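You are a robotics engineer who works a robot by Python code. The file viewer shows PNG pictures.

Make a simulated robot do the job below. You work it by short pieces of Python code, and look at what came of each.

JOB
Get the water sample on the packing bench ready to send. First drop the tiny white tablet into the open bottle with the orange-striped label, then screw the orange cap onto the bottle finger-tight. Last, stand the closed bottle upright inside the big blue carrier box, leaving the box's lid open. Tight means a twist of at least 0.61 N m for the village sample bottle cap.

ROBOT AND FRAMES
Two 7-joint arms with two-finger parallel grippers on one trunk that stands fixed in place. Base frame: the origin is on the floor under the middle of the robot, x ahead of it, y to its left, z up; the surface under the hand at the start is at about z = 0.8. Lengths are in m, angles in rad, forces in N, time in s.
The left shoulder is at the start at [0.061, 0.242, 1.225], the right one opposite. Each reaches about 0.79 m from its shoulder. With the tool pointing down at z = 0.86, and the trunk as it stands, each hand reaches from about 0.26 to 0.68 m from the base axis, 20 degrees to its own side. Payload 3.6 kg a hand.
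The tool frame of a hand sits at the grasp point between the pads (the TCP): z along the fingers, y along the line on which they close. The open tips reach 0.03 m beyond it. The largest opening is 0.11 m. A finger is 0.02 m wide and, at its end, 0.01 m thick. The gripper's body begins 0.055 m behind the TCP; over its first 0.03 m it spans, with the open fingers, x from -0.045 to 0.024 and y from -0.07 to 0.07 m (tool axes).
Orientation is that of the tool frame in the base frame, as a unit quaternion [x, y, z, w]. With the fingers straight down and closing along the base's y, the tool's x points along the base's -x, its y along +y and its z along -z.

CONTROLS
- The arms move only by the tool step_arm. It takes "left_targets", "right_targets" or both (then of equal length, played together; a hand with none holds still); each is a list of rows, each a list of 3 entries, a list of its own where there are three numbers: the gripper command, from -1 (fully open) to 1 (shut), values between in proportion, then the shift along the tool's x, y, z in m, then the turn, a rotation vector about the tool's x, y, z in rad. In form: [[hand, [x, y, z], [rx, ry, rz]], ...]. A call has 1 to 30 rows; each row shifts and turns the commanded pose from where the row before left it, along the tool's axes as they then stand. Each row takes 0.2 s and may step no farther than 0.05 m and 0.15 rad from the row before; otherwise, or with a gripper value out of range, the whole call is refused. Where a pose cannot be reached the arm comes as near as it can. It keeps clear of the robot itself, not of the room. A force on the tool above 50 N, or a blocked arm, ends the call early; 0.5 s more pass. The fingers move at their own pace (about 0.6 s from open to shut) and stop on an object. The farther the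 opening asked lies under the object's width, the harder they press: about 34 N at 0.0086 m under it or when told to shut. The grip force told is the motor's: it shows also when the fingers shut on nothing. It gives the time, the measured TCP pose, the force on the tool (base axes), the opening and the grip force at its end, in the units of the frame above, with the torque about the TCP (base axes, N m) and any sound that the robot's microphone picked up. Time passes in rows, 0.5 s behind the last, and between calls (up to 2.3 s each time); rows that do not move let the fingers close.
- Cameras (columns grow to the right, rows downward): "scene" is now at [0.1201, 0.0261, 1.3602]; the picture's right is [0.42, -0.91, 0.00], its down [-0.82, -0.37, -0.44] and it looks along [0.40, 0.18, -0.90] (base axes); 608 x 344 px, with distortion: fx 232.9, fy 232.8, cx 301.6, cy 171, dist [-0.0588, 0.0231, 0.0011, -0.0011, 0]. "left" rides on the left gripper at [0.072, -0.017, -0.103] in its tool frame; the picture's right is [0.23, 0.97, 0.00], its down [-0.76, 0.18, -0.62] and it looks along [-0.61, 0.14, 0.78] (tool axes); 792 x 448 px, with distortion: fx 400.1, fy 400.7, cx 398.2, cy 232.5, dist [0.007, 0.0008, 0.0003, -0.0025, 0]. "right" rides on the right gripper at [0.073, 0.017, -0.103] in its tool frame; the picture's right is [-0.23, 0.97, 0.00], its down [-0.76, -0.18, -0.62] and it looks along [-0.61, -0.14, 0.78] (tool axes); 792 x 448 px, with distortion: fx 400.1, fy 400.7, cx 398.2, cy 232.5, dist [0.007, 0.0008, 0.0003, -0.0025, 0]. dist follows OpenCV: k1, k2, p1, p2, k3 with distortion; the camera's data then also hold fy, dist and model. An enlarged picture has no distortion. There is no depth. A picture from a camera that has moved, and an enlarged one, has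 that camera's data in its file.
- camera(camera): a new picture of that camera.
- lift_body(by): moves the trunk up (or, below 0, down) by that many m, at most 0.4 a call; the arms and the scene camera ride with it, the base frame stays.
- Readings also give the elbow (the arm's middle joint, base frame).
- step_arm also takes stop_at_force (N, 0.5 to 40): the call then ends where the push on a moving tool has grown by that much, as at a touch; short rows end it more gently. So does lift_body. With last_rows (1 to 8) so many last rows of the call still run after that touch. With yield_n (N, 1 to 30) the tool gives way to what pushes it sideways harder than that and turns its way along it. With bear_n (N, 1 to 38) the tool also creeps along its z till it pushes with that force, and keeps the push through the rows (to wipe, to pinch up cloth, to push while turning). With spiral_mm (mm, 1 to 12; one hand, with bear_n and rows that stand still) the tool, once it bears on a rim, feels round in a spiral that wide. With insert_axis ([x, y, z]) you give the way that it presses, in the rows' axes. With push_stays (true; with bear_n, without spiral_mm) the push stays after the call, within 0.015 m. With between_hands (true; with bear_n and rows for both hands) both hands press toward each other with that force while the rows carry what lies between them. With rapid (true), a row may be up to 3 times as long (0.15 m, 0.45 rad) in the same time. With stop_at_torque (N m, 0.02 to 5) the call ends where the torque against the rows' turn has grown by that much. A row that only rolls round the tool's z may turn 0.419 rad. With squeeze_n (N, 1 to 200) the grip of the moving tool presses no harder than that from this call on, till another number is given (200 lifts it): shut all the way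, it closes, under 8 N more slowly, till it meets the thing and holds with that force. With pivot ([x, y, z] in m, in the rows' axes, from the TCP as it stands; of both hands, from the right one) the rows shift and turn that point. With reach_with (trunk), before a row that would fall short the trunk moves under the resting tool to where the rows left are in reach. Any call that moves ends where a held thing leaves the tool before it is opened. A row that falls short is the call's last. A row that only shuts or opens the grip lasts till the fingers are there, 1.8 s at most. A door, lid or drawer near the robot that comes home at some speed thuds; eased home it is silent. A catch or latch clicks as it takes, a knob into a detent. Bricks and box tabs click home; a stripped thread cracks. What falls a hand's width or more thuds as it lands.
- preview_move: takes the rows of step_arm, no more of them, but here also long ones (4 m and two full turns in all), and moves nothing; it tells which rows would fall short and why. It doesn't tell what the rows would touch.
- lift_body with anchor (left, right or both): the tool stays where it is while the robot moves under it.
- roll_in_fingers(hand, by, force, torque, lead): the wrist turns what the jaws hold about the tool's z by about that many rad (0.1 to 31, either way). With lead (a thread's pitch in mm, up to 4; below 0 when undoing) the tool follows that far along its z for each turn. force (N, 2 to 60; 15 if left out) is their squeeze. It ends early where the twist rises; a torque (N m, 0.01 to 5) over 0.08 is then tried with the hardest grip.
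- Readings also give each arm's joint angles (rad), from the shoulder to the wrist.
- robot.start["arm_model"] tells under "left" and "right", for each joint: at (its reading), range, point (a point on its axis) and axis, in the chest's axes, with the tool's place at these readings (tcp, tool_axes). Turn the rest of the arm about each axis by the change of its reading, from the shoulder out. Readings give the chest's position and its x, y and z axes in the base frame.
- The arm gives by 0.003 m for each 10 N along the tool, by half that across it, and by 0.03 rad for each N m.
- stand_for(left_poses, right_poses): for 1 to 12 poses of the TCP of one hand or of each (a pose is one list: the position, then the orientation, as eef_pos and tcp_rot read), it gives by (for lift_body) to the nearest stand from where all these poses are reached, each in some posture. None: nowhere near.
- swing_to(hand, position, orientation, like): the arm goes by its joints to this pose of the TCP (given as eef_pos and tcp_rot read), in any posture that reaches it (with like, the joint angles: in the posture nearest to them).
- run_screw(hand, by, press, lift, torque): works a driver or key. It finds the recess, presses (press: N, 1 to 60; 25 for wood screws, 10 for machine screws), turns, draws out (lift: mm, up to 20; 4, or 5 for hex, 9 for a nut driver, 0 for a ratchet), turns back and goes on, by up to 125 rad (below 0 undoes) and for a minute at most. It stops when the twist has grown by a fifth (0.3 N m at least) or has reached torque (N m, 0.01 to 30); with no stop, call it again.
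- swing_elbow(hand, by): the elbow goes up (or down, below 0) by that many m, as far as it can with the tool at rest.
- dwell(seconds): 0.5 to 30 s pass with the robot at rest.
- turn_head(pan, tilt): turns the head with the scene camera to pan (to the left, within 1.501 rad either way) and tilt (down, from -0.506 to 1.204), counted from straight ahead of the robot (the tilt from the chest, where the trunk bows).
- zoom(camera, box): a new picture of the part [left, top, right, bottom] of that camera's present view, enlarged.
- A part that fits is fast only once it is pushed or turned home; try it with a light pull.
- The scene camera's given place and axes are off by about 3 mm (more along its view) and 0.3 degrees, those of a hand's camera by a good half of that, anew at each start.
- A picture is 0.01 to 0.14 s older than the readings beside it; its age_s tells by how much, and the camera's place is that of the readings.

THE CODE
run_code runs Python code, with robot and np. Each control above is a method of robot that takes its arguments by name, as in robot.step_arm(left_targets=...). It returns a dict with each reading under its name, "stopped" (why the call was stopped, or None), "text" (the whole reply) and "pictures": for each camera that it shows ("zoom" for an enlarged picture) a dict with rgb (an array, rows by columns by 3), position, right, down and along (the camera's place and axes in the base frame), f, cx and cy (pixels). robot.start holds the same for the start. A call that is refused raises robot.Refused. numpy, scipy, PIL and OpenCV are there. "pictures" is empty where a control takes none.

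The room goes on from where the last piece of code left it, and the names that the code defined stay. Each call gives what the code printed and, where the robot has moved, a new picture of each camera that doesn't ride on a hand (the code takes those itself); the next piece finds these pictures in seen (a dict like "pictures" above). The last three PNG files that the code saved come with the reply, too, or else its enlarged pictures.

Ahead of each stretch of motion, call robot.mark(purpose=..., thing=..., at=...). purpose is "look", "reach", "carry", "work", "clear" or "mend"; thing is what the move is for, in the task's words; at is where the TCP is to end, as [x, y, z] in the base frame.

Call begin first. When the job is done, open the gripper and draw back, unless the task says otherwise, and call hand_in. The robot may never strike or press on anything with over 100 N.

Request:
begin()

```text
The code runs in /workdir/runs/start0.
t: 0.0
left_eef_pos: [0.4151, 0.3916, 1.2318]
left_tcp_rot: [0.0, 1.0, 0.0, 0.001]
left_wrist_force: [-0.6, -0.1, 0.4]
left_moment: [-0.02, 0.01, -0.03]
left_grip_width: 0.1097
left_grip_force: 0.0
left_joint angles: [2.461, 1.161, -1.911, 1.74, 2.861, -2.424, 1.513]
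left_elbow: [0.1739, 0.5174, 1.3236]
right_eef_pos: [0.4104, -0.0258, 1.2471]
right_tcp_rot: [-0.001, 1.0, 0.0, -0.001]
right_wrist_force: [-0.3, 0.8, -0.2]
right_moment: [0.04, -0.02, 0.02]
right_grip_width: 0.1098
right_grip_force: 0.1
right_joint angles: [2.255, 0.272, -1.599, 1.588, -1.721, 2.075, -2.506]
right_elbow: [0.3216, -0.297, 1.3876]
trunk travel left (down, up): [-0.34, 0.423]
chest position: [0.0415, 0.0007, 1.2269]
chest axes: [[0.9934, 0.0004, -0.1143], [-0.0004, 1.0, -0.0002], [0.1143, 0.0002, 0.9934]]
head pan, tilt: [0.429, 1.112]
at 0 s; pictures: scene
```

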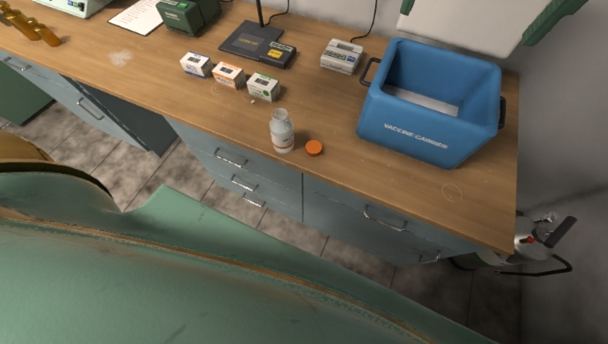

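```python
from PIL import Image
import cv2
print(robot.start.keys())
p=robot.start['pictures']['scene']
print({k:v for k,v in p.items() if k!='rgb'})
print(robot.start['arm_model'])
z1=robot.zoom(camera='scene',box=[230,80,350,170])
z2=robot.zoom(camera='scene',box=[330,0,560,190])
z3=robot.zoom(camera='scene',box=[160,30,320,130])
for i,z in enumerate([z1,z2,z3]):
    q=z['pictures']['zoom'];print({k:v for k,v in q.items() if k!='rgb'},q['rgb'].shape)
    Image.fromarray(q['rgb']).save(f'z{i}.png')
```

```text
dict_keys(['stopped', 'text', 't', 'left_eef_pos', 'left_tcp_rot', 'left_wrist_force', 'left_moment', 'left_grip_width', 'left_grip_force', 'left_joint angles', 'left_elbow', 'right_eef_pos', 'right_tcp_rot', 'right_wrist_force', 'right_moment', 'right_grip_width', 'right_grip_force', 'right_joint angles', 'right_elbow', 'trunk travel left (down, up)', 'chest position', 'chest axes', 'head pan, tilt', 'pictures', 'arm_model'])
{'position': array([0.1201, 0.0261, 1.3602]), 'right': array([ 0.4159, -0.9094,  0.    ]), 'down': array([-0.8156, -0.3729, -0.4424]), 'along': array([ 0.4023,  0.184 , -0.8968]), 'f': 232.9, 'cx': 301.6, 'cy': 171.0, 'fy': 232.8, 'dist': array([-0.0588,  0.0231,  0.0011, -0.0011,  0.    ]), 'model': 'radial', 'age_s': 0.037}
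{'left': {'at': [2.46057, 1.16134, -1.91148, 1.7394, 2.8599, -2.42339, 1.51303], 'range': [[-1.15192, 2.96706], [-0.40143, 2.56563], [-2.56563, 2.56563], [0.03491, 2.51327], [-2.86234, 2.86234], [-2.86234, 2.86234], [-3.00197, 3.00197]], 'point': [[0.0194, 0.1735, 0.0002], [0.0194, 0.2415, 0.0003], [0.0428, 0.3274, 0.0292], [0.121, 0.5168, 0.1103], [0.2012, 0.493, 0.1586], [0.3482, 0.3904, 0.2376], [0.3545, 0.3904, 0.183]], 'axis': [[0.0, -1.0, -0.0002], [-0.7773, -0.0001, 0.6292], [-0.2504, -0.9173, -0.3096], [0.5398, 0.1331, -0.8312], [-0.7503, 0.5239, -0.4033], [-0.9161, -0.0512, 0.3976], [-0.1148, 0.0, 0.9934]], 'slides': [False, False, False, False, False, False, False], 'tcp': [0.37, 0.3904, 0.0489], 'tool_axes': [[-0.9934, -0.0015, -0.1148], [-0.0015, 1.0, -0.0002], [0.1148, 0.0, -0.9934]]}, 'right': {'at': [2.25497, 0.27245, -1.5989, 1.58773, -1.72055, 2.07572, -2.50612], 'range': [[-1.15192, 2.96706], [-0.40143, 2.56563], [-2.56563, 2.56563], [0.03491, 2.51327], [-2.86234, 2.86234], [-2.86234, 2.86234], [-3.00197, 3.00197]], 'point': [[0.0194, -0.1739, 0.0002], [0.0194, -0.2419, 0.0002], [0.0892, -0.2671, 0.0572], [0.2588, -0.2978, 0.1945], [0.3003, -0.216, 0.2251], [0.3421, -0.0266, 0.2521], [0.3484, -0.0266, 0.1975]], 'axis': [[0.0, -1.0, -0.0002], [0.6324, 0.0001, -0.7747], [0.7461, -0.2691, 0.609], [-0.6263, 0.0269, 0.7791], [0.2135, 0.9671, 0.1381], [-0.4544, 0.6967, -0.5551], [0.1136, 0.0005, -0.9935]], 'slides': [False, False, False, False, False, False, False], 'tcp': [0.3637, -0.0266, 0.0634], 'tool_axes': [[-0.9935, -0.0007, -0.1136], [-0.0008, 1.0, 0.0004], [0.1136, 0.0005, -0.9935]]}}
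{'position': array([0.1201, 0.0261, 1.3602]), 'right': array([ 0.4159, -0.9094,  0.    ]), 'down': array([-0.8156, -0.3729, -0.4424]), 'along': array([ 0.4023,  0.184 , -0.8968]), 'f': 881.0, 'cx': 348.1, 'cy': 349.3, 'age_s': 0.037} (346, 608, 3)
{'position': array([0.1201, 0.0261, 1.3602]), 'right': array([ 0.4159, -0.9094,  0.    ]), 'down': array([-0.8156, -0.3729, -0.4424]), 'along': array([ 0.4023,  0.184 , -0.8968]), 'f': 407.1, 'cx': 48.6, 'cy': 311.5, 'age_s': 0.037} (346, 608, 3)
{'position': array([0.1201, 0.0261, 1.3602]), 'right': array([ 0.4159, -0.9094,  0.    ]), 'down': array([-0.8156, -0.3729, -0.4424]), 'along': array([ 0.4023,  0.184 , -0.8968]), 'f': 768.4, 'cx': 513.8, 'cy': 481.3, 'age_s': 0.037} (346, 608, 3)
at 0 s; pictures: z0.png, z1.png, z2.png
```

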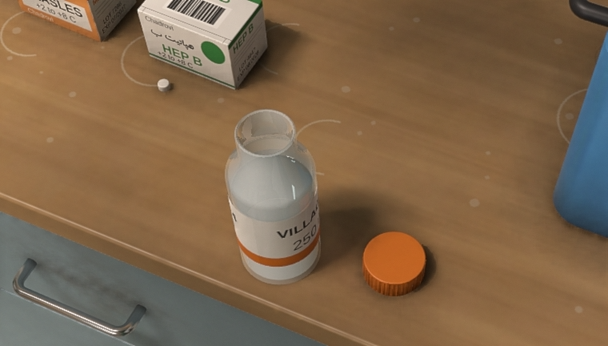

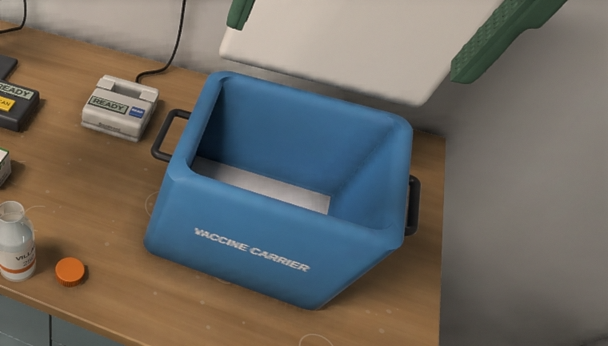

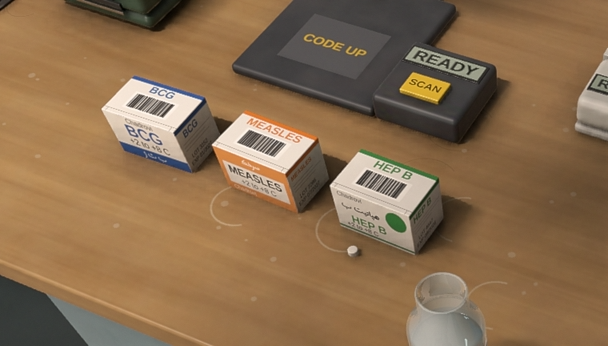

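```python
def pic(c):
    return robot.camera(camera=c)['pictures'][c]
def zm(c,box):
    return robot.zoom(camera=c,box=box)['pictures']['zoom']
def sv(q,n): Image.fromarray(q['rgb']).save(n+'.png')
def info(q): print({k:v for k,v in q.items() if k!='rgb'},q['rgb'].shape)
L0=pic('left');R0=pic('right');S0=pic('scene')
info(L0);info(R0)
sv(L0,'L0');sv(R0,'R0')
Image.fromarray(S0['rgb']).resize((1216,688),Image.LANCZOS).save('S0.png')
```

```text
{'position': array([0.3424, 0.3739, 1.3361]), 'right': array([-2.307e-01,  9.730e-01,  6.000e-04]), 'down': array([0.7607, 0.18  , 0.6238]), 'along': array([ 0.6069,  0.1444, -0.7816]), 'f': 400.1, 'cx': 398.2, 'cy': 232.5, 'fy': 400.7, 'dist': array([ 0.007 ,  0.0008,  0.0003, -0.0025,  0.    ]), 'model': 'radial', 'age_s': 0.033} (448, 792, 3)
{'position': array([ 0.3384, -0.0107,  1.3522]), 'right': array([2.260e-01, 9.741e-01, 9.000e-04]), 'down': array([ 0.7623, -0.1774,  0.6224]), 'along': array([ 0.6064, -0.14  , -0.7827]), 'f': 400.1, 'cx': 398.2, 'cy': 232.5, 'fy': 400.7, 'dist': array([ 0.007 ,  0.0008,  0.0003, -0.0025,  0.    ]), 'model': 'radial', 'age_s': 0.045} (448, 792, 3)
at 0 s; pictures: L0.png, R0.png, S0.png
```

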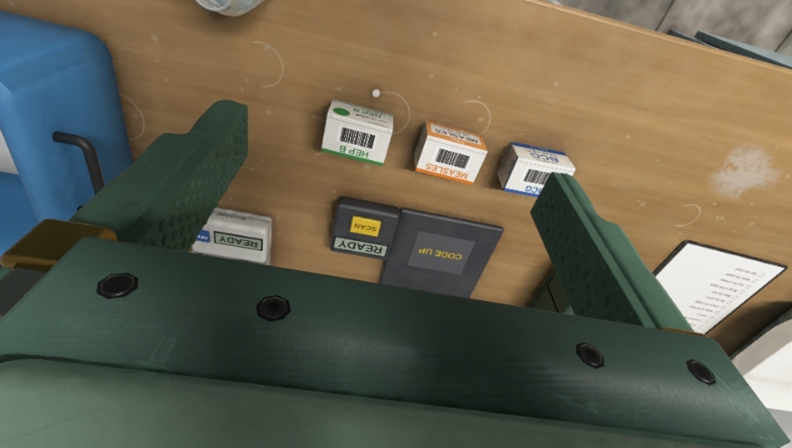

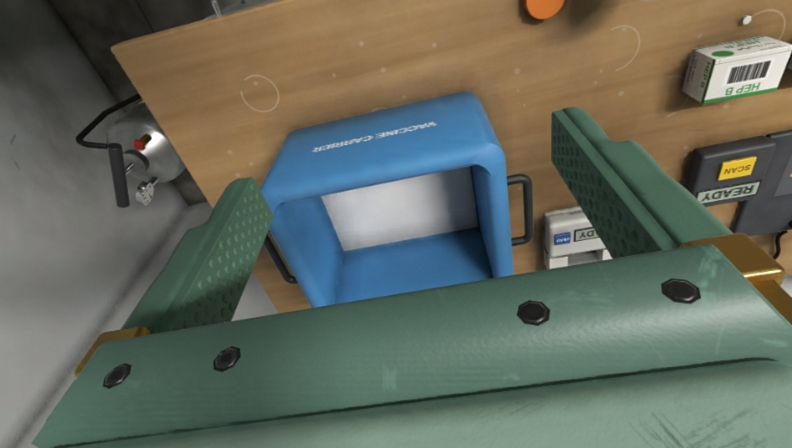

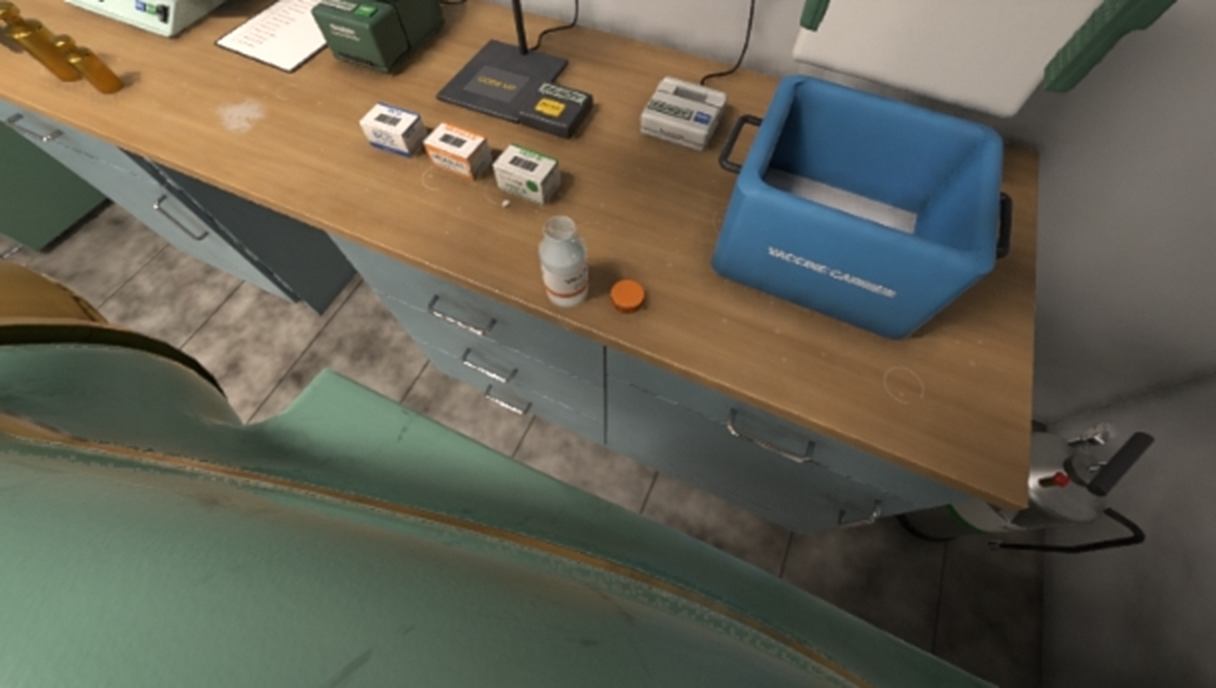

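```python
from scipy.spatial.transform import Rotation as Rot
from scipy.optimize import least_squares
def ray(q,u,v):
    if 'dist' in q:
        K=np.array([[q['f'],0,q['cx']],[0,q['fy'],q['cy']],[0,0,1]])
        x,y=cv2.undistortPoints(np.array([[[u,v]]],float),K,np.array(q['dist']))[0,0]
    else:
        x,y=(u-q['cx'])/q['f'],(v-q['cy'])/q['f']
    d=q['right']*x+q['down']*y+q['along']
    return np.array(q['position']),d/np.linalg.norm(d)
def proj(q,P):
    P=np.atleast_2d(P)-q['position']
    c=np.stack([P@q['right'],P@q['down'],P@q['along']],1)
    if 'dist' in q:
        K=np.array([[q['f'],0,q['cx']],[0,q['fy'],q['cy']],[0,0,1]])
        return cv2.projectPoints(c,np.zeros(3),np.zeros(3),K,np.array(q['dist']))[0][:,0]
    return np.stack([q['cx']+q['f']*c[:,0]/c[:,2],q['cy']+q['f']*c[:,1]/c[:,2]],1)
def onz(q,u,v,z):
    o,d=ray(q,u,v);return o+d*(z-o[2])/d[2]
def tri(*obs):
    A=np.zeros((3,3));b=np.zeros(3);rs=[ray(*o) for o in obs]
    for o,d in rs:
        M=np.eye(3)-np.outer(d,d);A+=M;b+=M@o
    P=np.linalg.solve(A,b)
    return P,[round(float(np.linalg.norm(np.cross(P-o,d))),4) for o,d in rs]
np.set_printoptions(precision=4,suppress=True)
tS=zm('scene',[222,72,292,112]);tL=zm('left',[310,60,442,135]);tR=zm('right',[660,0,792,75])
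for q,n in[(tS,'a'),(tL,'b'),(tR,'c')]: sv(q,n);info(q)
```

```text
{'position': array([0.1201, 0.0261, 1.3602]), 'right': array([ 0.4159, -0.9094,  0.    ]), 'down': array([-0.8156, -0.3729, -0.4424]), 'along': array([ 0.4023,  0.184 , -0.8968]), 'f': 1942.8, 'cx': 681.1, 'cy': 840.0, 'age_s': 0.037} (346, 608, 3)
{'position': array([0.3424, 0.3739, 1.3361]), 'right': array([-0.2307,  0.973 ,  0.0006]), 'down': array([0.7607, 0.18  , 0.6238]), 'along': array([ 0.6069,  0.1444, -0.7816]), 'f': 2385.8, 'cx': 527.2, 'cy': 1026.5, 'age_s': 0.033} (447, 792, 3)
{'position': array([ 0.3384, -0.0107,  1.3522]), 'right': array([0.226 , 0.9741, 0.0009]), 'down': array([ 0.7623, -0.1774,  0.6224]), 'along': array([ 0.6064, -0.14  , -0.7827]), 'f': 2385.8, 'cx': -1558.2, 'cy': 1381.9, 'age_s': 0.045} (447, 792, 3)
at 0 s; pictures: a.png, b.png, c.png
```

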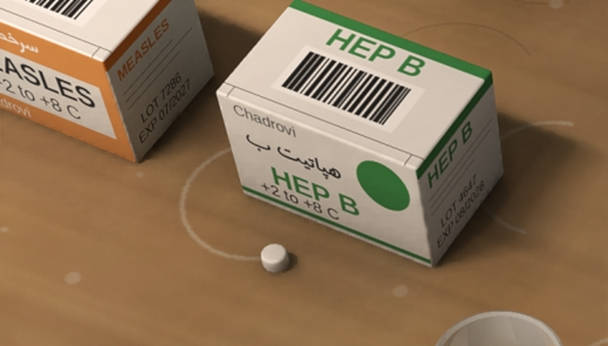

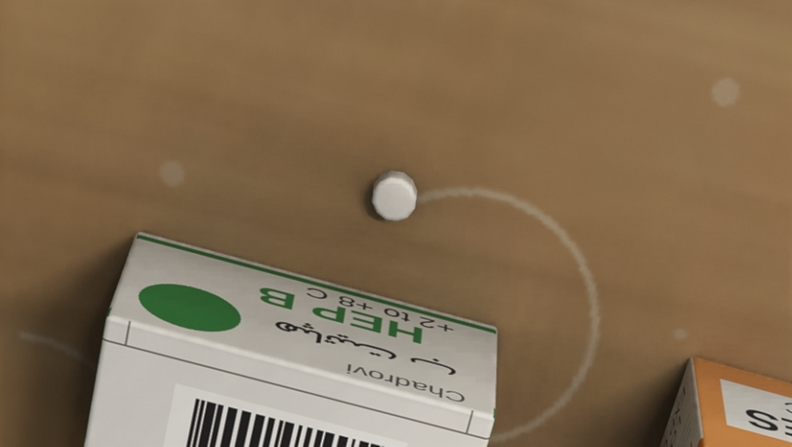

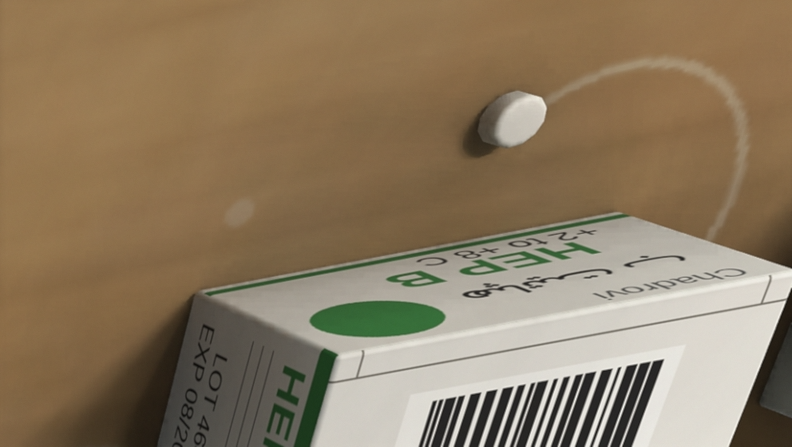

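```python
print('tab',tri((tS,275,258),(tL,394.5,195.5),(tR,512.5,119)))
print('tabLR',tri((tL,394.5,195.5),(tR,512.5,119)))
print('spot',tri((tS,400,291),(tL,172,174),(tR,240,212)),tri((tL,172,174),(tR,240,212)))
print('box corner r',tri((tS,433,267),(tL,138,233),(tR,196,292)))
print('box corner l',tri((tS,243,194),(tL,497,327),(tR,622,212)))
print('box top r',tri((tS,418,171),(tL,106,316),(tR,327,350)))
bS=zm('scene',[238,102,338,159]);sv(bS,'a');info(bS)
bL=zm('left',[165,0,297,75]);sv(bL,'b')
cR=zm('right',[480,0,612,75]);sv(cR,'c')
```

```text
tab (array([0.5369, 0.3889, 0.7928]), [0.0019, 0.0014, 0.0028])
tabLR (array([0.5361, 0.3888, 0.7961]), [0.0018, 0.0018])
spot (array([0.5443, 0.3389, 0.7904]), [0.0019, 0.0012, 0.0027]) (array([0.5436, 0.3389, 0.7937]), [0.0017, 0.0017])
box corner r (array([0.5597, 0.333 , 0.7906]), [0.0019, 0.0013, 0.0027])
box corner l (array([0.5628, 0.419 , 0.79  ]), [0.0023, 0.0013, 0.0032])
box top r (array([0.5593, 0.3323, 0.8394]), [0.0013, 0.0007, 0.0016])
{'position': array([0.1201, 0.0261, 1.3602]), 'right': array([ 0.4159, -0.9094,  0.    ]), 'down': array([-0.8156, -0.3729, -0.4424]), 'along': array([ 0.4023,  0.184 , -0.8968]), 'f': 1395.4, 'cx': 386.1, 'cy': 417.7, 'age_s': 0.037} (346, 608, 3)
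at 0 s; pictures: a.png, b.png, c.png
```

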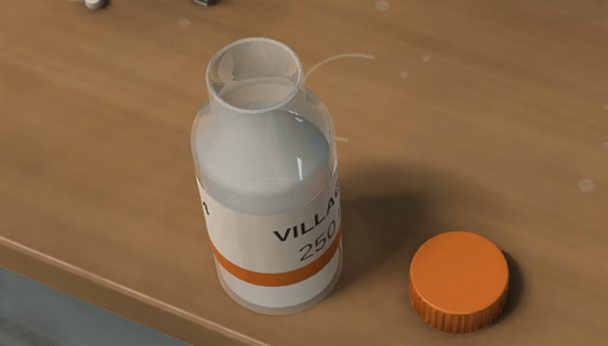

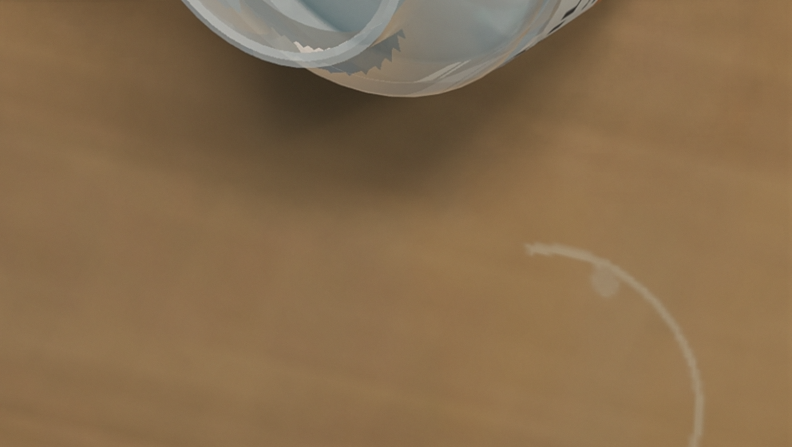

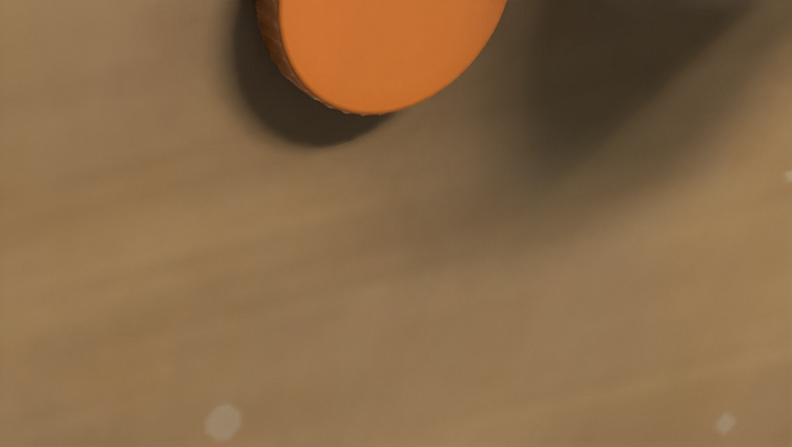

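```python
def circ(c,r,n=90):
    a=np.linspace(0,2*np.pi,n);return np.array(c)+r*np.stack([np.cos(a),np.sin(a),0*a],1)
def fitc(q,pts,z):
    P=np.array([onz(q,u,v,z) for u,v in pts])[:,:2]
    s=least_squares(lambda x:np.linalg.norm(P-x[:2],axis=1)-x[2],[*P.mean(0),.02]);return s.x,np.abs(s.fun).max()
def over(q,curves,n,sc=2):
    im=cv2.resize(q['rgb'],None,fx=sc,fy=sc,interpolation=cv2.INTER_CUBIC).copy()
    for c in curves:
        for p in proj(q,c):
            if np.all(np.abs(p)<5000): cv2.circle(im,(int(round((p[0]+.5)*sc-.5)),int(round((p[1]+.5)*sc-.5))),1,(255,0,255),-1)
    Image.fromarray(im).save(n+'.png')
ZT=0.791
print('base',fitc(bS,[(217,275),(225,295),(245,309),(275,316),(305,311),(328,296),(341,275),(343,258)],ZT+0.003))
rim=[(206,77),(215,53),(235,41),(256,37),(280,42),(298,56),(304,74),(295,96),(275,109),(254,113),(230,108),(212,95)]
for z in [.91,.92,.93,.94,.95]: print(z,fitc(bS,rim,z))
capt=[(410,270),(420,246),(440,234),(460,231),(485,237),(503,254),(509,274),(500,297),(482,310),(460,314),(435,307),(416,290)]
capR=[(280,5),(284,45),(303,80),(335,103),(375,113),(420,103),(465,73),(492,40),(506,5)]
for z in [.805,.81,.815,.82]: print(z,fitc(bS,capt,z),fitc(cR,capR,z))
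print('cap bottom',fitc(bS,[(410,295),(420,317),(440,330),(460,333),(480,329),(498,315)],ZT))
for z in [.91,.92,.93,.94,.95]: print(z,fitc(bL,[(182,0),(210,30),(250,55),(300,68),(345,60),(380,37),(401,0)],z))
kS=zm('scene',[340,20,520,180]);kR=zm('right',[230,80,550,320])
over(kS,[],'a');over(kR,[],'b');over(bS,[],'c')
```

```text
base (array([0.4289, 0.2237, 0.0307]), np.float64(0.0006091312592544189))
0.91 (array([0.4422, 0.2325, 0.0199]), np.float64(0.00040592285999026603))
0.92 (array([0.4351, 0.2279, 0.0194]), np.float64(0.00039690635840097105))
0.93 (array([0.4279, 0.2234, 0.019 ]), np.float64(0.00038788985681466673))
0.94 (array([0.4208, 0.2188, 0.0186]), np.float64(0.0003788733552432255))
0.95 (array([0.4136, 0.2142, 0.0181]), np.float64(0.00036985685363718004))
0.805 (array([0.4528, 0.1404, 0.0229]), np.float64(0.00037703992928894356)) (array([0.4545, 0.1446, 0.0231]), np.float64(0.0004062149467530321))
0.81 (array([0.4498, 0.1394, 0.0227]), np.float64(0.00037364439712717426)) (array([0.4534, 0.1432, 0.0229]), np.float64(0.0004025031872571805))
0.815 (array([0.4468, 0.1384, 0.0225]), np.float64(0.0003702488649522037)) (array([0.4523, 0.1417, 0.0227]), np.float64(0.00039879142774831497))
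0.82 (array([0.4438, 0.1373, 0.0223]), np.float64(0.00036685333278113977)) (array([0.4513, 0.1403, 0.0224]), np.float64(0.00039507966829410365))
cap bottom (array([0.4505, 0.1398, 0.0228]), np.float64(0.00010069470909847972))
0.91 (array([0.4336, 0.22  , 0.0203]), np.float64(0.00016216134236058527))
0.92 (array([0.4315, 0.2236, 0.0198]), np.float64(0.00015835563156290505))
0.93 (array([0.4294, 0.2273, 0.0193]), np.float64(0.0001545499206700926))
0.94 (array([0.4272, 0.2309, 0.0189]), np.float64(0.0001507442098207315))
0.95 (array([0.4251, 0.2345, 0.0184]), np.float64(0.00014693849899423753))
at 0 s; pictures: a.png, b.png, c.png
```

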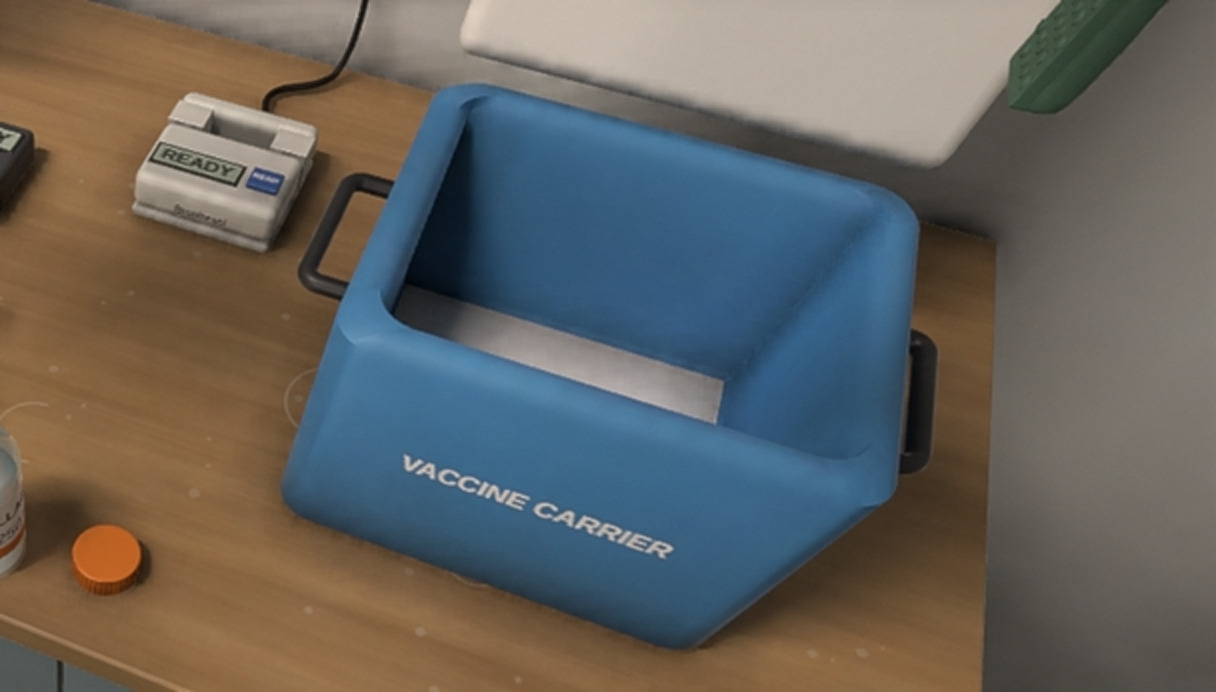

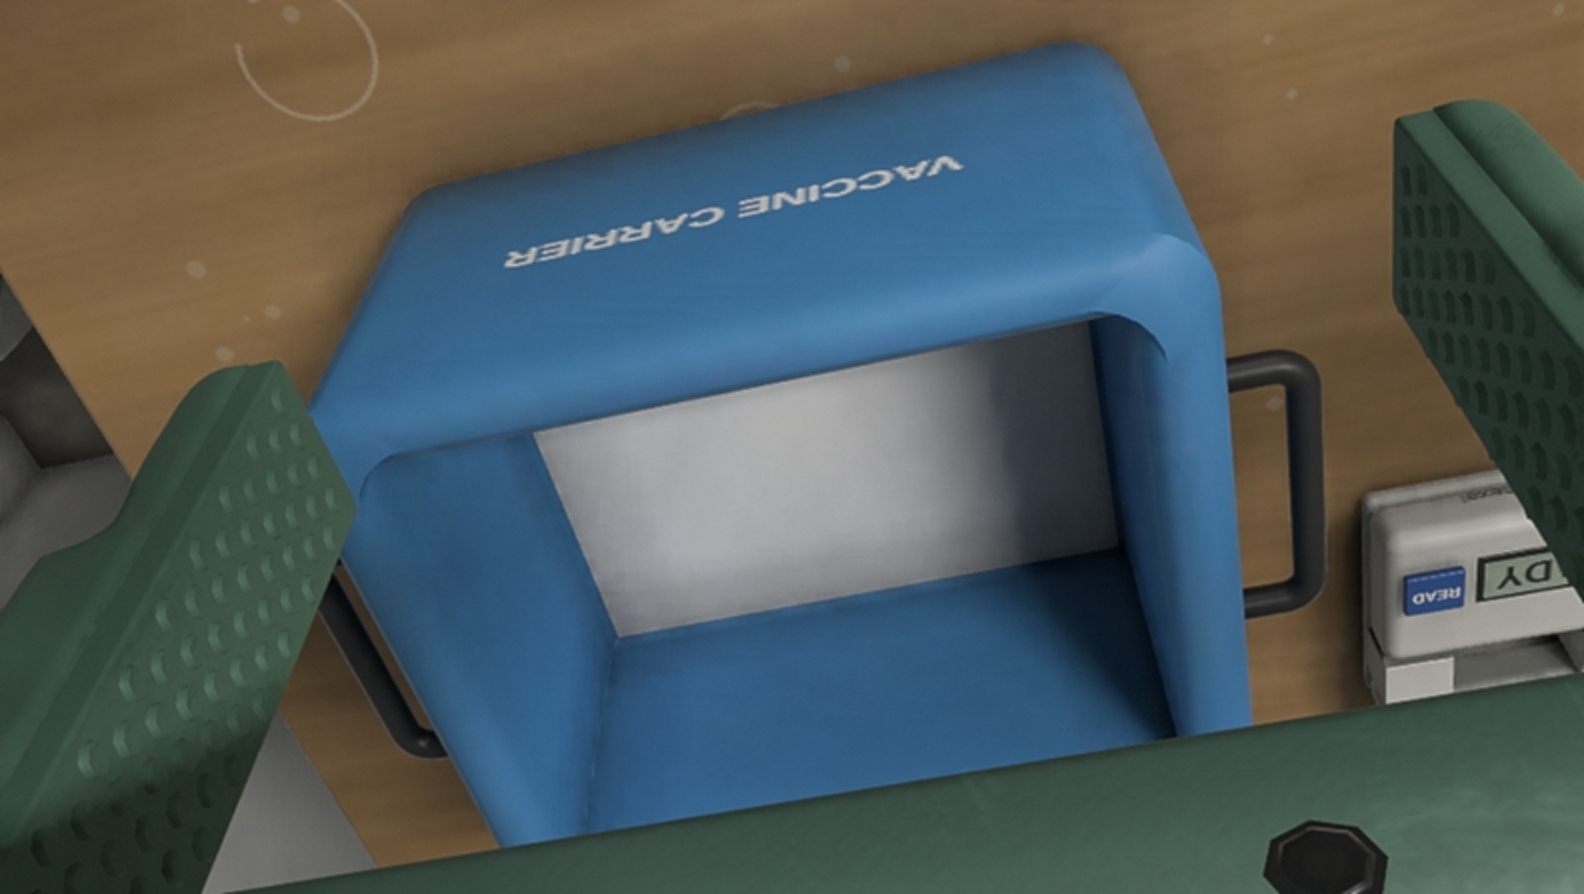

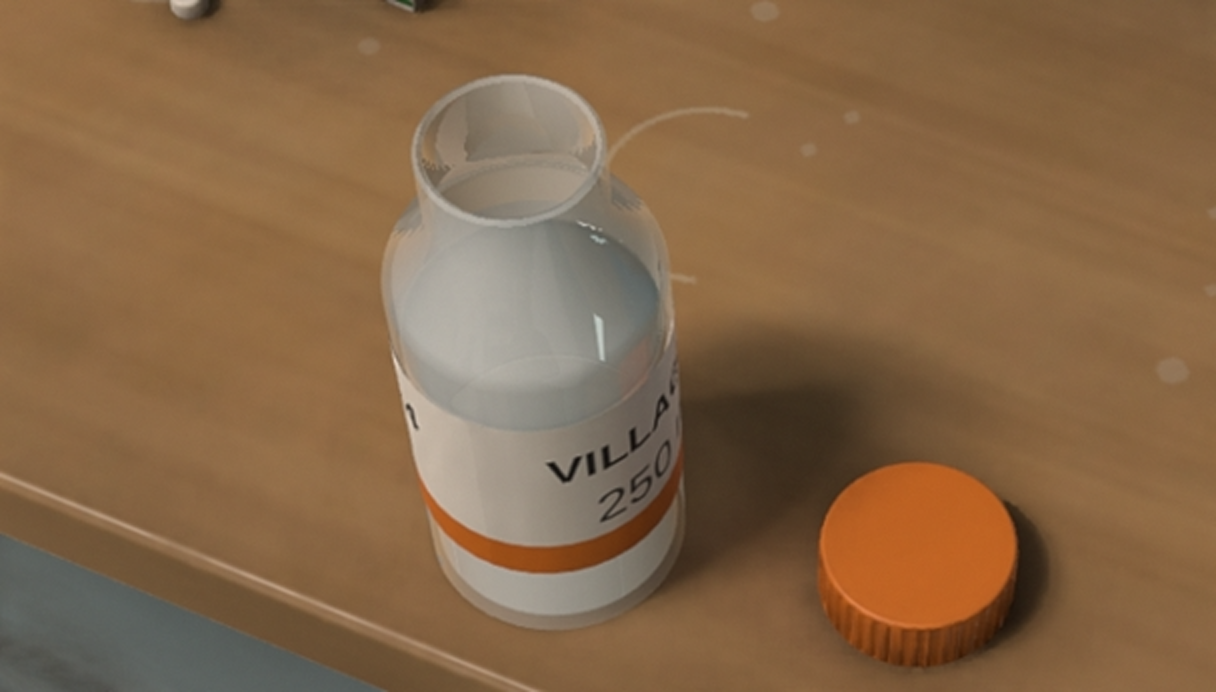

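```python
def h(q,u,v): return (q,u/2-.25,v/2-.25)
print('floor far right',tri(h(kS,724,380),h(kR,620,637)))
print('inner rim near-left',tri(h(kS,390,318),h(kR,1140,325)))
print('inner rim near-right',tri(h(kS,860,455),h(kR,372,465)))
print('V',tri(h(kS,404,456),h(kR,960,168)))
print('spots',tri(h(kS,421,632),h(kR,842,64)),tri(h(kS,862,653),h(kR,224,355)),tri(h(kS,812,653),h(kR,272,312)))
for z in [.96,.98,1.0]:
    print(z,[onz(*h(kS,u,v),z)[:2] for u,v in[(390,318),(860,455),(875,200),(472,103),(337,335),(890,500),(915,205),(450,85)]])
print('floor',[onz(*h(kR,u,v),.81) for u,v in[(620,637),(1117,547)]])
print('base',[onz(*h(kS,u,v),.791) for u,v in[(287,505),(690,648)]])
print('edge',[onz(S0,u/2,v/2,.791) for u,v in[(330,228),(600,340),(1025,505),(1038,150)]])
print('lid',[ray(*h(kS,u,v)) for u,v in[(465,45),(935,165)]])
for x in (.74,.77,.8):
  print([ (lambda o,d:o+d*(x-o[0])/d[0])(*ray(*h(kS,u,v))) for u,v in[(465,45),(935,165)]])
```

```text
floor far right (array([ 0.7776, -0.2138,  0.81  ]), [0.0022, 0.0022])
inner rim near-left (array([0.5762, 0.0294, 0.9538]), [0.0038, 0.0038])
inner rim near-right (array([ 0.563 , -0.2097,  0.9703]), [0.0041, 0.0041])
V (array([ 0.5479, -0.0127,  0.8813]), [0.0012, 0.0012])
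spots (array([ 0.5704, -0.0728,  0.6797]), [0.0184, 0.0184]) (array([ 0.6058, -0.3441,  0.7795]), [0.0021, 0.0021]) (array([ 0.5897, -0.3122,  0.7823]), [0.0018, 0.0018])
0.96 [array([0.5674, 0.0258]), array([ 0.5757, -0.2207]), array([ 0.7822, -0.2135]), array([0.7709, 0.0293]), array([0.5429, 0.0489]), array([ 0.5521, -0.2367]), array([ 0.7875, -0.2357]), array([0.783 , 0.0468])]
0.98 [array([0.5451, 0.0258]), array([ 0.5529, -0.2084]), array([ 0.7491, -0.2016]), array([0.7384, 0.0292]), array([0.5218, 0.0478]), array([ 0.5305, -0.2235]), array([ 0.7542, -0.2226]), array([0.7498, 0.0458])]
1.0 [array([0.5227, 0.0258]), array([ 0.5301, -0.196 ]), array([ 0.716 , -0.1896]), array([0.7058, 0.029 ]), array([0.5007, 0.0466]), array([ 0.5089, -0.2104]), array([ 0.7208, -0.2095]), array([0.7167, 0.0447])]
floor [array([ 0.7776, -0.2114,  0.81  ]), array([0.777 , 0.0275, 0.81  ])]
base [array([0.5513, 0.0427, 0.791 ]), array([ 0.5533, -0.2356,  0.791 ])]
edge [array([0.3791, 0.6207, 0.791 ]), array([0.3764, 0.1481, 0.791 ]), array([ 0.3884, -0.4087,  0.791 ]), array([ 1.054 , -0.4098,  0.791 ])]
lid [(array([0.1201, 0.0261, 1.3602]), array([ 0.8704,  0.0273, -0.4915])), (array([0.1201, 0.0261, 1.3602]), array([ 0.827 , -0.3152, -0.4656]))]
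[array([0.74  , 0.0455, 1.0101]), array([ 0.74  , -0.2102,  1.0112])]
[array([0.77  , 0.0464, 0.9932]), array([ 0.77  , -0.2216,  0.9943])]
[array([0.8   , 0.0474, 0.9762]), array([ 0.8   , -0.2331,  0.9774])]
at 0 s; pictures: none, as the robot has not moved
```

```python
from scipy.spatial.transform import Slerp
from scipy.interpolate import PchipInterpolator
last=robot.start
def G(w): return float(np.clip(1-2*w/0.11,-1,1))
def pose(hd,r=None):
    r=r or last
    return np.array(r[hd+'_eef_pos'],float),Rot.from_quat(r[hd+'_tcp_rot'])
DOWN=Rot.from_quat([0,1,0,0])
def down(yaw): return Rot.from_euler('z',yaw)*DOWN
def side(yaw,pitch=0):
    z=np.array([np.cos(yaw)*np.cos(pitch),np.sin(yaw)*np.cos(pitch),-np.sin(pitch)])
    y=np.array([np.sin(yaw),-np.cos(yaw),0]);x=np.cross(y,z)
    return Rot.from_matrix(np.stack([x,y,z],1))
def rows_from(p0,R0,seq):
    rows=[]
    for p,R,g in seq:
        rows.append([float(g),R0.inv().apply(p-p0).tolist(),(R0.inv()*R).as_rotvec().tolist()]);p0,R0=p,R
    return rows
def path(p0,R0,g0,wps,n=None,dp=0.035,da=0.12,ease=True):
    P=[np.array(p0)]+[np.array(w[0],float) for w in wps];Rs=[R0]+[w[1] for w in wps];Gs=[g0]+[w[2] for w in wps]
    c=[max(np.linalg.norm(P[i+1]-P[i])/dp,(Rs[i].inv()*Rs[i+1]).magnitude()/da,1e-3) for i in range(len(wps))]
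    T=np.r_[0,np.cumsum(c)]
    n=n or int(np.ceil(T[-1]))+(2 if ease else 0)
    w=np.ones(n)
    if ease and n>=5: w[0]=w[-1]=.4;w[1]=w[-2]=.8
    t=np.clip(np.cumsum(w)/w.sum()*T[-1],0,T[-1])
    f=PchipInterpolator(T,np.array(P));s=Slerp(T,Rot.concatenate(Rs))
    return [(f(x),s(x),float(np.interp(x,T,Gs))) for x in t]
grip={'left':-1.,'right':-1.}
def plan(hd,wps,**k):
    p,R=pose(hd);return rows_from(p,R,path(p,R,grip[hd],wps,**k))
def go(left=None,right=None,show=True,**k):
    global last
    a={}
    if left: a['left_targets']=left
    if right: a['right_targets']=right
    last=robot.step_arm(**a,**k)
    if left: grip['left']=left[-1][0]
    if right: grip['right']=right[-1][0]
    if show: print(last['text'])
    return last
def PQ(p,R): return [*map(float,p),*map(float,R.as_quat())]
print(side(-0.9).as_matrix())
print(robot.stand_for(left_poses=[PQ([.536,.389,.822],DOWN),PQ([.43,.225,.965],DOWN),PQ([.43,.225,.85],side(-0.9))],
 right_poses=[PQ([.452,.141,.824],DOWN),PQ([.43,.225,.95],DOWN),PQ([.65,-.09,1.15],DOWN),PQ([.65,-.09,.96],DOWN)])['text'])
p,R=pose('left')
for yaw in(-0.6,-0.9,-1.2,-1.5):
  d=side(yaw).apply([0,0,1]);B=np.array([.43,.225,.85])
  seq=[(np.array([.536,.389,.87]),DOWN,0),(np.array([.536,.389,.822]),DOWN,0),(np.array([.52,.37,.96]),DOWN,0),(np.array([.43,.225,.965]),DOWN,0),(B-.11*d+[0,0,.08],Slerp([0,1],Rot.concatenate([DOWN,side(yaw)]))(.5),0),(B-.11*d,side(yaw),0),(B,side(yaw),0)]
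  print(yaw,robot.preview_move(left_targets=rows_from(p,R,seq)))
p,R=pose('right')
seq=[(np.array([.452,.141,.9]),DOWN,0),(np.array([.452,.141,.824]),DOWN,0),(np.array([.452,.141,.98]),DOWN,0),(np.array([.43,.225,.95]),DOWN,0)]
print(robot.preview_move(right_targets=rows_from(p,R,seq)))
```

```text
[[ 0.     -0.7833  0.6216]
 [ 0.     -0.6216 -0.7833]
 [ 1.      0.      0.    ]]
by: None
-0.6 {'stopped': None, 'text': 'left hand would fall short: row 6 (row 6: joint 5 at its end (1 is at the shoulder); short by 0.072 m and 1.204 rad; another posture of the arm reaches the last pose; with reach_with the robot looks for a place from which the rows are in reach)', 'left hand would fall short': 'row 6 (row 6: joint 5 at its end (1 is at the shoulder); short by 0.072 m and 1.204 rad; another posture of the arm reaches the last pose; with reach_with the robot looks for a place from which the rows are in reach)', 'pictures': {}}
-0.9 {'stopped': None, 'text': 'every row is in reach', 'every row is in reach': '', 'pictures': {}}
-1.2 {'stopped': None, 'text': 'every row is in reach', 'every row is in reach': '', 'pictures': {}}
-1.5 {'stopped': None, 'text': 'every row is in reach', 'every row is in reach': '', 'pictures': {}}
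{'stopped': None, 'text': 'right hand would fall short: row 4 (row 4: joint 2 at its end (1 is at the shoulder); short by 0.055 m and 0.0 rad; no clear posture reaches the last pose from here; it does with the tool turned by [0.192, -0.192, 0.0] rad about the base axes; with reach_with the robot looks for a place from which the rows are in reach)', 'right hand would fall short': 'row 4 (row 4: joint 2 at its end (1 is at the shoulder); short by 0.055 m and 0.0 rad; no clear posture reaches the last pose from here; it does with the tool turned by [0.192, -0.192, 0.0] rad about the base axes; with reach_with the robot looks for a place from which the rows are in reach)', 'pictures': {}}
at 0 s; pictures: scene
```

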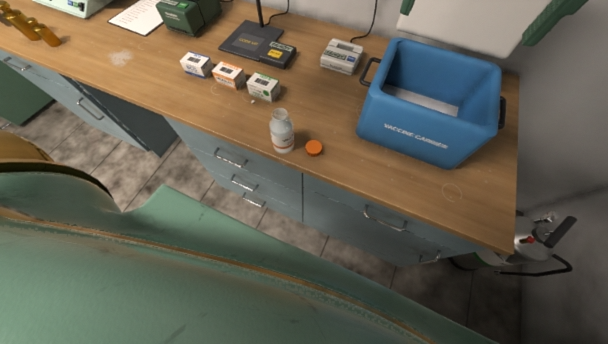

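```python
for nm,hd,p,R in [('tab','left',[.536,.389,.822],DOWN),('drop','left',[.43,.225,.965],DOWN),('side','left',[.43,.225,.85],side(-1.0)),
 ('cap','right',[.452,.141,.824],DOWN),('on','right',[.43,.225,.95],DOWN),('on2','right',[.45,.14,.95],DOWN),('on3','right',[.45,.10,.95],DOWN),('over','right',[.65,-.09,1.15],DOWN),('in','right',[.65,-.09,.96],DOWN),
 ('Lcap','left',[.452,.141,.824],DOWN),('Lover','left',[.64,-.06,1.15],DOWN),('Lin','left',[.64,-.06,.96],DOWN),('Rside','right',[.43,.225,.85],side(1.2)),('Rside','right',[.43,.225,.85],side(0.9)),('Lside2','left',[.45,.1,.85],side(-1.0))]:
    print(nm,robot.stand_for(**{hd+'_poses':[PQ(p,R)]})['text'])
AM=robot.start['arm_model']
def fk(hd,q,r=None,dz=0):
    r=r or last;m=AM[hd];Rm=np.eye(3);t=np.zeros(3);pts=[]
    for i in range(7):
        pt=np.array(m['point'][i]);pts.append(Rm@pt+t)
        Ri=Rot.from_rotvec(np.array(m['axis'][i])*(q[i]-m['at'][i])).as_matrix()
        t=t+Rm@(pt-Ri@pt);Rm=Rm@Ri
    C=np.array(r['chest axes']).T;c=np.array(r['chest position'])+[0,0,dz]
    return C@(Rm@np.array(m['tcp'])+t)+c,Rot.from_matrix(C@Rm@np.array(m['tool_axes']).T),np.array(pts)@C.T+c
for hd in('left','right'):
    p,R,pts=fk(hd,last[hd+'_joint angles']);print(p,R.as_quat(),pts)
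```

```text
tab by: -0.1
drop by: 0.0
side by: 0.0
cap by: -0.3
on by: None
on2 by: -0.2
on3 by: -0.2
over by: None
in by: -0.3
Lcap by: 0.0
Lover by: None
Lin by: None
Rside by: -0.1
Rside by: -0.1
Lside2 by: 0.0
[0.4144 0.391  1.2334] [-0.0002  1.     -0.0001  0.0003] [[0.0607 0.1742 1.2248]
 [0.0607 0.2422 1.2249]
 [0.0872 0.3281 1.251 ]
 [0.1741 0.5175 1.3227]
 [0.2593 0.4937 1.3615]
 [0.4142 0.391  1.4233]
 [0.4143 0.391  1.3684]]
[ 0.4101 -0.0256  1.2482] [-0.0009  1.      0.0001  0.0001] [[ 0.0609 -0.1732  1.2249]
 [ 0.0609 -0.2412  1.2249]
 [ 0.1368 -0.2663  1.2736]
 [ 0.321  -0.2968  1.3906]
 [ 0.3656 -0.215   1.4162]
 [ 0.41   -0.0255  1.4381]
 [ 0.4101 -0.0255  1.3832]]
at 0 s; pictures: scene
```

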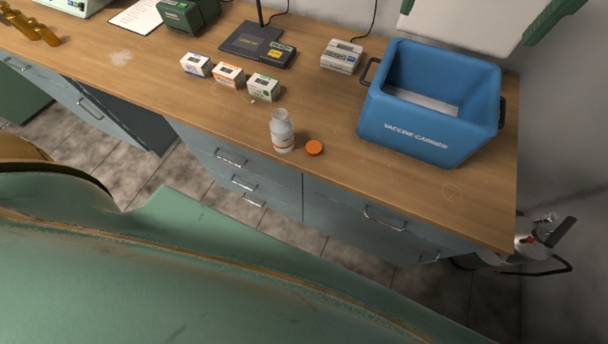

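```python
import time
t0=time.time()
def sf(l=None,r=None):
    a={}
    if l:a['left_poses']=[PQ(*x) for x in l]
    if r:a['right_poses']=[PQ(*x) for x in r]
    return robot.stand_for(**a)['by']
for z in (1.13,.96):
  for y in (-.16,-.11):
    print(z,y,[(x,sf(r=[([x,y,z],DOWN)])) for x in (.56,.58,.60,.62,.64,.66,.68)])
print(time.time()-t0)
print([(y,sf(r=[([.44,y,.95],DOWN)])) for y in (0,.04,.08,.12,.16,.18,.2)])
print([(y,sf(l=[([.62,y,1.13],DOWN)])) for y in (-.02,-.04)])
```

```text
1.13 -0.16 [(0.56, 0.0), (0.58, 0.0), (0.6, 0.0), (0.62, -0.1), (0.64, None), (0.66, None), (0.68, None)]
1.13 -0.11 [(0.56, 0.0), (0.58, 0.0), (0.6, 0.0), (0.62, None), (0.64, None), (0.66, None), (0.68, None)]
0.96 -0.16 [(0.56, -0.1), (0.58, -0.2), (0.6, -0.2), (0.62, -0.3), (0.64, -0.3), (0.66, -0.3), (0.68, -0.3)]
0.96 -0.11 [(0.56, -0.1), (0.58, -0.2), (0.6, -0.2), (0.62, -0.3), (0.64, -0.3), (0.66, -0.3), (0.68, -0.3)]
2.5037124156951904
[(0, 0.0), (0.04, 0.0), (0.08, -0.1), (0.12, -0.2), (0.16, -0.2), (0.18, -0.2), (0.2, None)]
[(-0.02, None), (-0.04, None)]
at 0 s; pictures: scene
```

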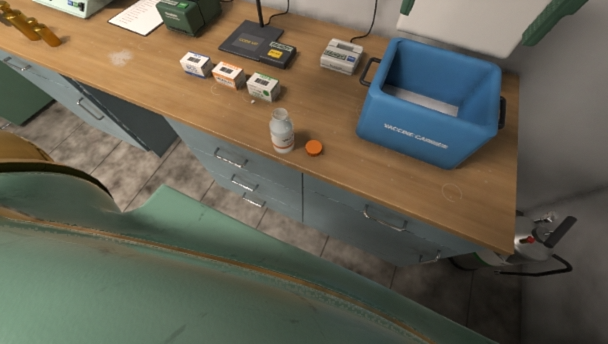

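```python
def ik(hd,p,R,q0,r=None,dz=0,mar=0.03):
    rg=np.array(AM[hd]['range']);lo,hi=rg[:,0]+mar,rg[:,1]-mar;q0=np.clip(q0,lo+1e-4,hi-1e-4)
    def f(q):
        a,b,_=fk(hd,q,r,dz);return np.r_[a-p,.2*(b*R.inv()).as_rotvec(),.002*(q-q0)]
    s=least_squares(f,q0,bounds=(lo,hi));return s.x,np.linalg.norm(s.fun[:6])
def track(hd,wps,r=None,dz=0):
    r=r or last;p,R=pose(hd,r);p=p+[0,0,dz];q=np.array(r[hd+'_joint angles'])
    for w in wps:
        for a,b,_ in path(p,R,0,[(w[0],w[1],0)],dp=.08,da=.4,ease=False): q,e=ik(hd,a,b,q,r,dz)
        p,R=np.array(w[0]),w[1];print(p,np.round(q,2),round(e,4),'elbow',fk(hd,q,r,dz)[2][3])
W=[([.452,.141,.9],DOWN),([.452,.141,.824],DOWN),([.44,.08,.95],DOWN),([.46,-.1,1.13],DOWN),([.62,-.13,1.13],DOWN),([.62,-.13,.96],DOWN)]
track('right',W)
def pv(hd,W):
    p,R=pose(hd);print(robot.preview_move(**{hd+'_targets':rows_from(p,R,[(np.array(w[0],float),w[1],grip[hd]) for w in W])})['text'])
pv('right',W)
for x in(.62,.64,.66,.68): pv('right',[([x,-.12,1.13],DOWN),([x,-.12,.96],DOWN)])
track('left',[([.536,.389,.822],DOWN),([.43,.225,.965],DOWN),([.39,.33,.87],side(-1.2)),([.43,.225,.85],side(-1.2)),([.44,.08,.85],side(-1.2))])
```

```text
[0.452 0.141 0.9  ] [ 1.52 -0.33 -1.86  0.92 -2.01  1.54 -2.32] 0.0 elbow [ 0.3422 -0.1148  1.1693]
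[0.452 0.141 0.824] [ 1.21 -0.37 -1.61  0.7  -2.43  1.57 -2.47] 0.0021 elbow [ 0.3091 -0.1007  1.0952]
[0.44 0.08 0.95] [ 1.46 -0.04 -1.57  1.36 -2.39  1.86 -2.33] 0.0 elbow [ 0.3636 -0.1987  1.156 ]
[ 0.46 -0.1   1.13] [ 1.83  0.49 -1.46  1.73 -2.16  2.15 -2.62] 0.0 elbow [ 0.3467 -0.3616  1.2699]
[ 0.62 -0.13  1.13] [ 2.08  0.21 -2.07  0.98 -1.58  1.7  -2.97] 0.018 elbow [ 0.3532 -0.2819  1.3303]
[ 0.62 -0.13  0.96] [ 1.75  0.15 -2.11  0.82 -1.57  1.47 -2.97] 0.0015 elbow [ 0.3735 -0.2614  1.2315]
right hand would fall short: row 5, 6 (row 5: joint 7 at its end (1 is at the shoulder); short by 0.029 m and 0.0 rad; another posture of the arm reaches the last pose; with reach_with the robot looks for a place from which the rows are in reach)
right hand would fall short: row 1, 2 (row 1: joint 7 at its end (1 is at the shoulder); short by 0.041 m and 0.0 rad; another posture of the arm reaches the last pose; with reach_with the robot looks for a place from which the rows are in reach)
right hand would fall short: row 1, 2 (row 1: joint 7 at its end (1 is at the shoulder); short by 0.067 m and 0.0 rad; another posture of the arm reaches the last pose; with reach_with the robot looks for a place from which the rows are in reach)
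right hand would fall short: row 1, 2 (row 1: joint 7 at its end (1 is at the shoulder); short by 0.093 m and 0.0 rad; the last pose is in reach with the trunk moved by -0.05 m; with reach_with the robot looks for a place from which the rows are in reach)
right hand would fall short: row 1, 2 (row 1: joint 7 at its end (1 is at the shoulder); short by 0.117 m and 0.0 rad; the last pose is in reach with the trunk moved by -0.1 m; with reach_with the robot looks for a place from which the rows are in reach)
[0.536 0.389 0.822] [ 1.41  0.79 -1.86  1.11  1.95 -1.24  0.68] 0.0 elbow [0.289  0.4444 1.1524]
[0.43  0.225 0.965] [ 1.8   0.86 -1.95  1.99  1.96 -1.51  1.57] 0.0 elbow [0.2851 0.4605 1.2407]
[0.39 0.33 0.87] [ 0.    0.66  0.04  1.3   2.83 -1.69  1.78] 0.0 elbow [0.0623 0.4343 0.9772]
[0.43  0.225 0.85 ] [ 0.11  0.47 -0.08  1.34  2.56 -1.47  1.74] 0.0 elbow [0.0886 0.3806 0.945 ]
[0.44 0.08 0.85] [ 0.13  0.23 -0.23  1.46  2.22 -1.18  1.72] 0.0 elbow [0.0947 0.3067 0.92  ]
at 0 s; pictures: scene
```

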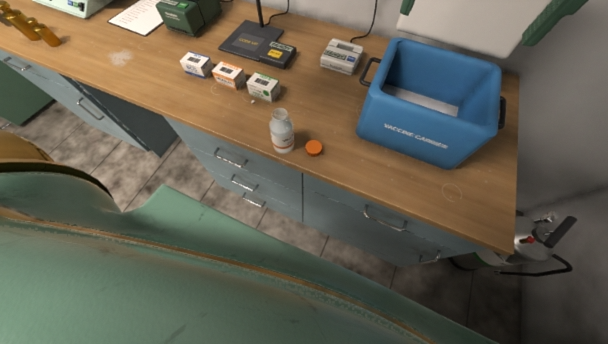

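```python
for x in(.62,.64,.66,.68): pv('right',[([.45,-.1,1.15],down(-1.5)),([x,-.12,1.13],down(-1.5)),([x,-.12,.96],down(-1.5))])
for y in (.14,.16,.18,.2,.225): pv('right',[([.43,y,.95],down(-.5))])
pv('right',[([.452,.141,.824],DOWN)]);pv('right',[([.47,.16,.824],DOWN)])
```

```text
every row is in reach
every row is in reach
right hand would fall short: row 2, 3 (row 2: the arm is stretched; short by 0.016 m and 0.0 rad; the last pose is in reach with the trunk moved by -0.05 m; with reach_with the robot looks for a place from which the rows are in reach)
right hand would fall short: row 2, 3 (row 2: the arm is stretched; short by 0.037 m and 0.0 rad; the last pose is in reach with the trunk moved by -0.1 m; with reach_with the robot looks for a place from which the rows are in reach)
every row is in reach
every row is in reach
every row is in reach
right hand would fall short: row 1 (row 1: joint 2 at its end (1 is at the shoulder); short by 0.03 m and 0.035 rad; no clear posture reaches the last pose from here; it does with the tool turned by [0.244, 0.07, 0.0] rad about the base axes; with reach_with the robot looks for a place from which the rows are in reach)
right hand would fall short: row 1 (row 1: joint 2 at its end (1 is at the shoulder); short by 0.061 m and 0.087 rad; no clear posture reaches the last pose from here; it does with the tool turned by [0.227, -0.122, 0.0] rad about the base axes; with reach_with the robot looks for a place from which the rows are in reach)
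every row is in reach
right hand would fall short: row 1 (row 1: joint 2 at its end (1 is at the shoulder); short by 0.034 m and 0.0 rad; the last pose is in reach with the trunk moved by -0.15 m; with reach_with the robot looks for a place from which the rows are in reach)
at 0 s; pictures: scene
```

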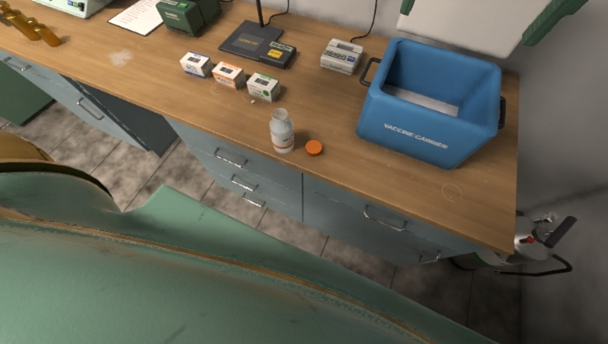

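```python
robot.mark(purpose='reach',thing='tiny white tablet',at=[.536,.389,.823])
last=robot.lift_body(by=-0.13);print(last['text'])
L1=pic('left');R1=pic('right');sv(L1,'a');sv(R1,'b')
```

```text
t: 2.1
left_eef_pos: [0.4222, 0.3899, 1.0962]
left_tcp_rot: [0.0, 1.0, 0.003, -0.008]
left_wrist_force: [-1.1, 0.9, 0.0]
left_moment: [0.01, -0.02, 0.0]
left_grip_width: 0.1097
left_grip_force: 0.1
left_joint angles: [2.971, 1.182, -2.327, 1.876, 2.861, -2.274, 1.415]
left_elbow: [0.1798, 0.5221, 1.2114]
right_eef_pos: [0.4092, -0.0263, 1.119]
right_tcp_rot: [-0.001, 1.0, 0.0, 0.0]
right_wrist_force: [-0.9, 0.0, 0.3]
right_moment: [-0.02, -0.02, -0.02]
right_grip_width: 0.1098
right_grip_force: 0.1
right_joint angles: [2.438, 0.305, -1.576, 1.74, -1.621, 2.019, -2.356]
right_elbow: [0.3525, -0.3065, 1.2721]
trunk travel left (down, up): [-0.21, 0.553]
chest position: [0.0859, 0.0005, 1.0969]
chest axes: [[0.9707, 0.0, -0.2402], [-0.0001, 1.0, -0.0001], [0.2402, 0.0001, 0.9707]]
head pan, tilt: [0.429, 1.112]
at 2 s; pictures: scene, a.png, b.png
```

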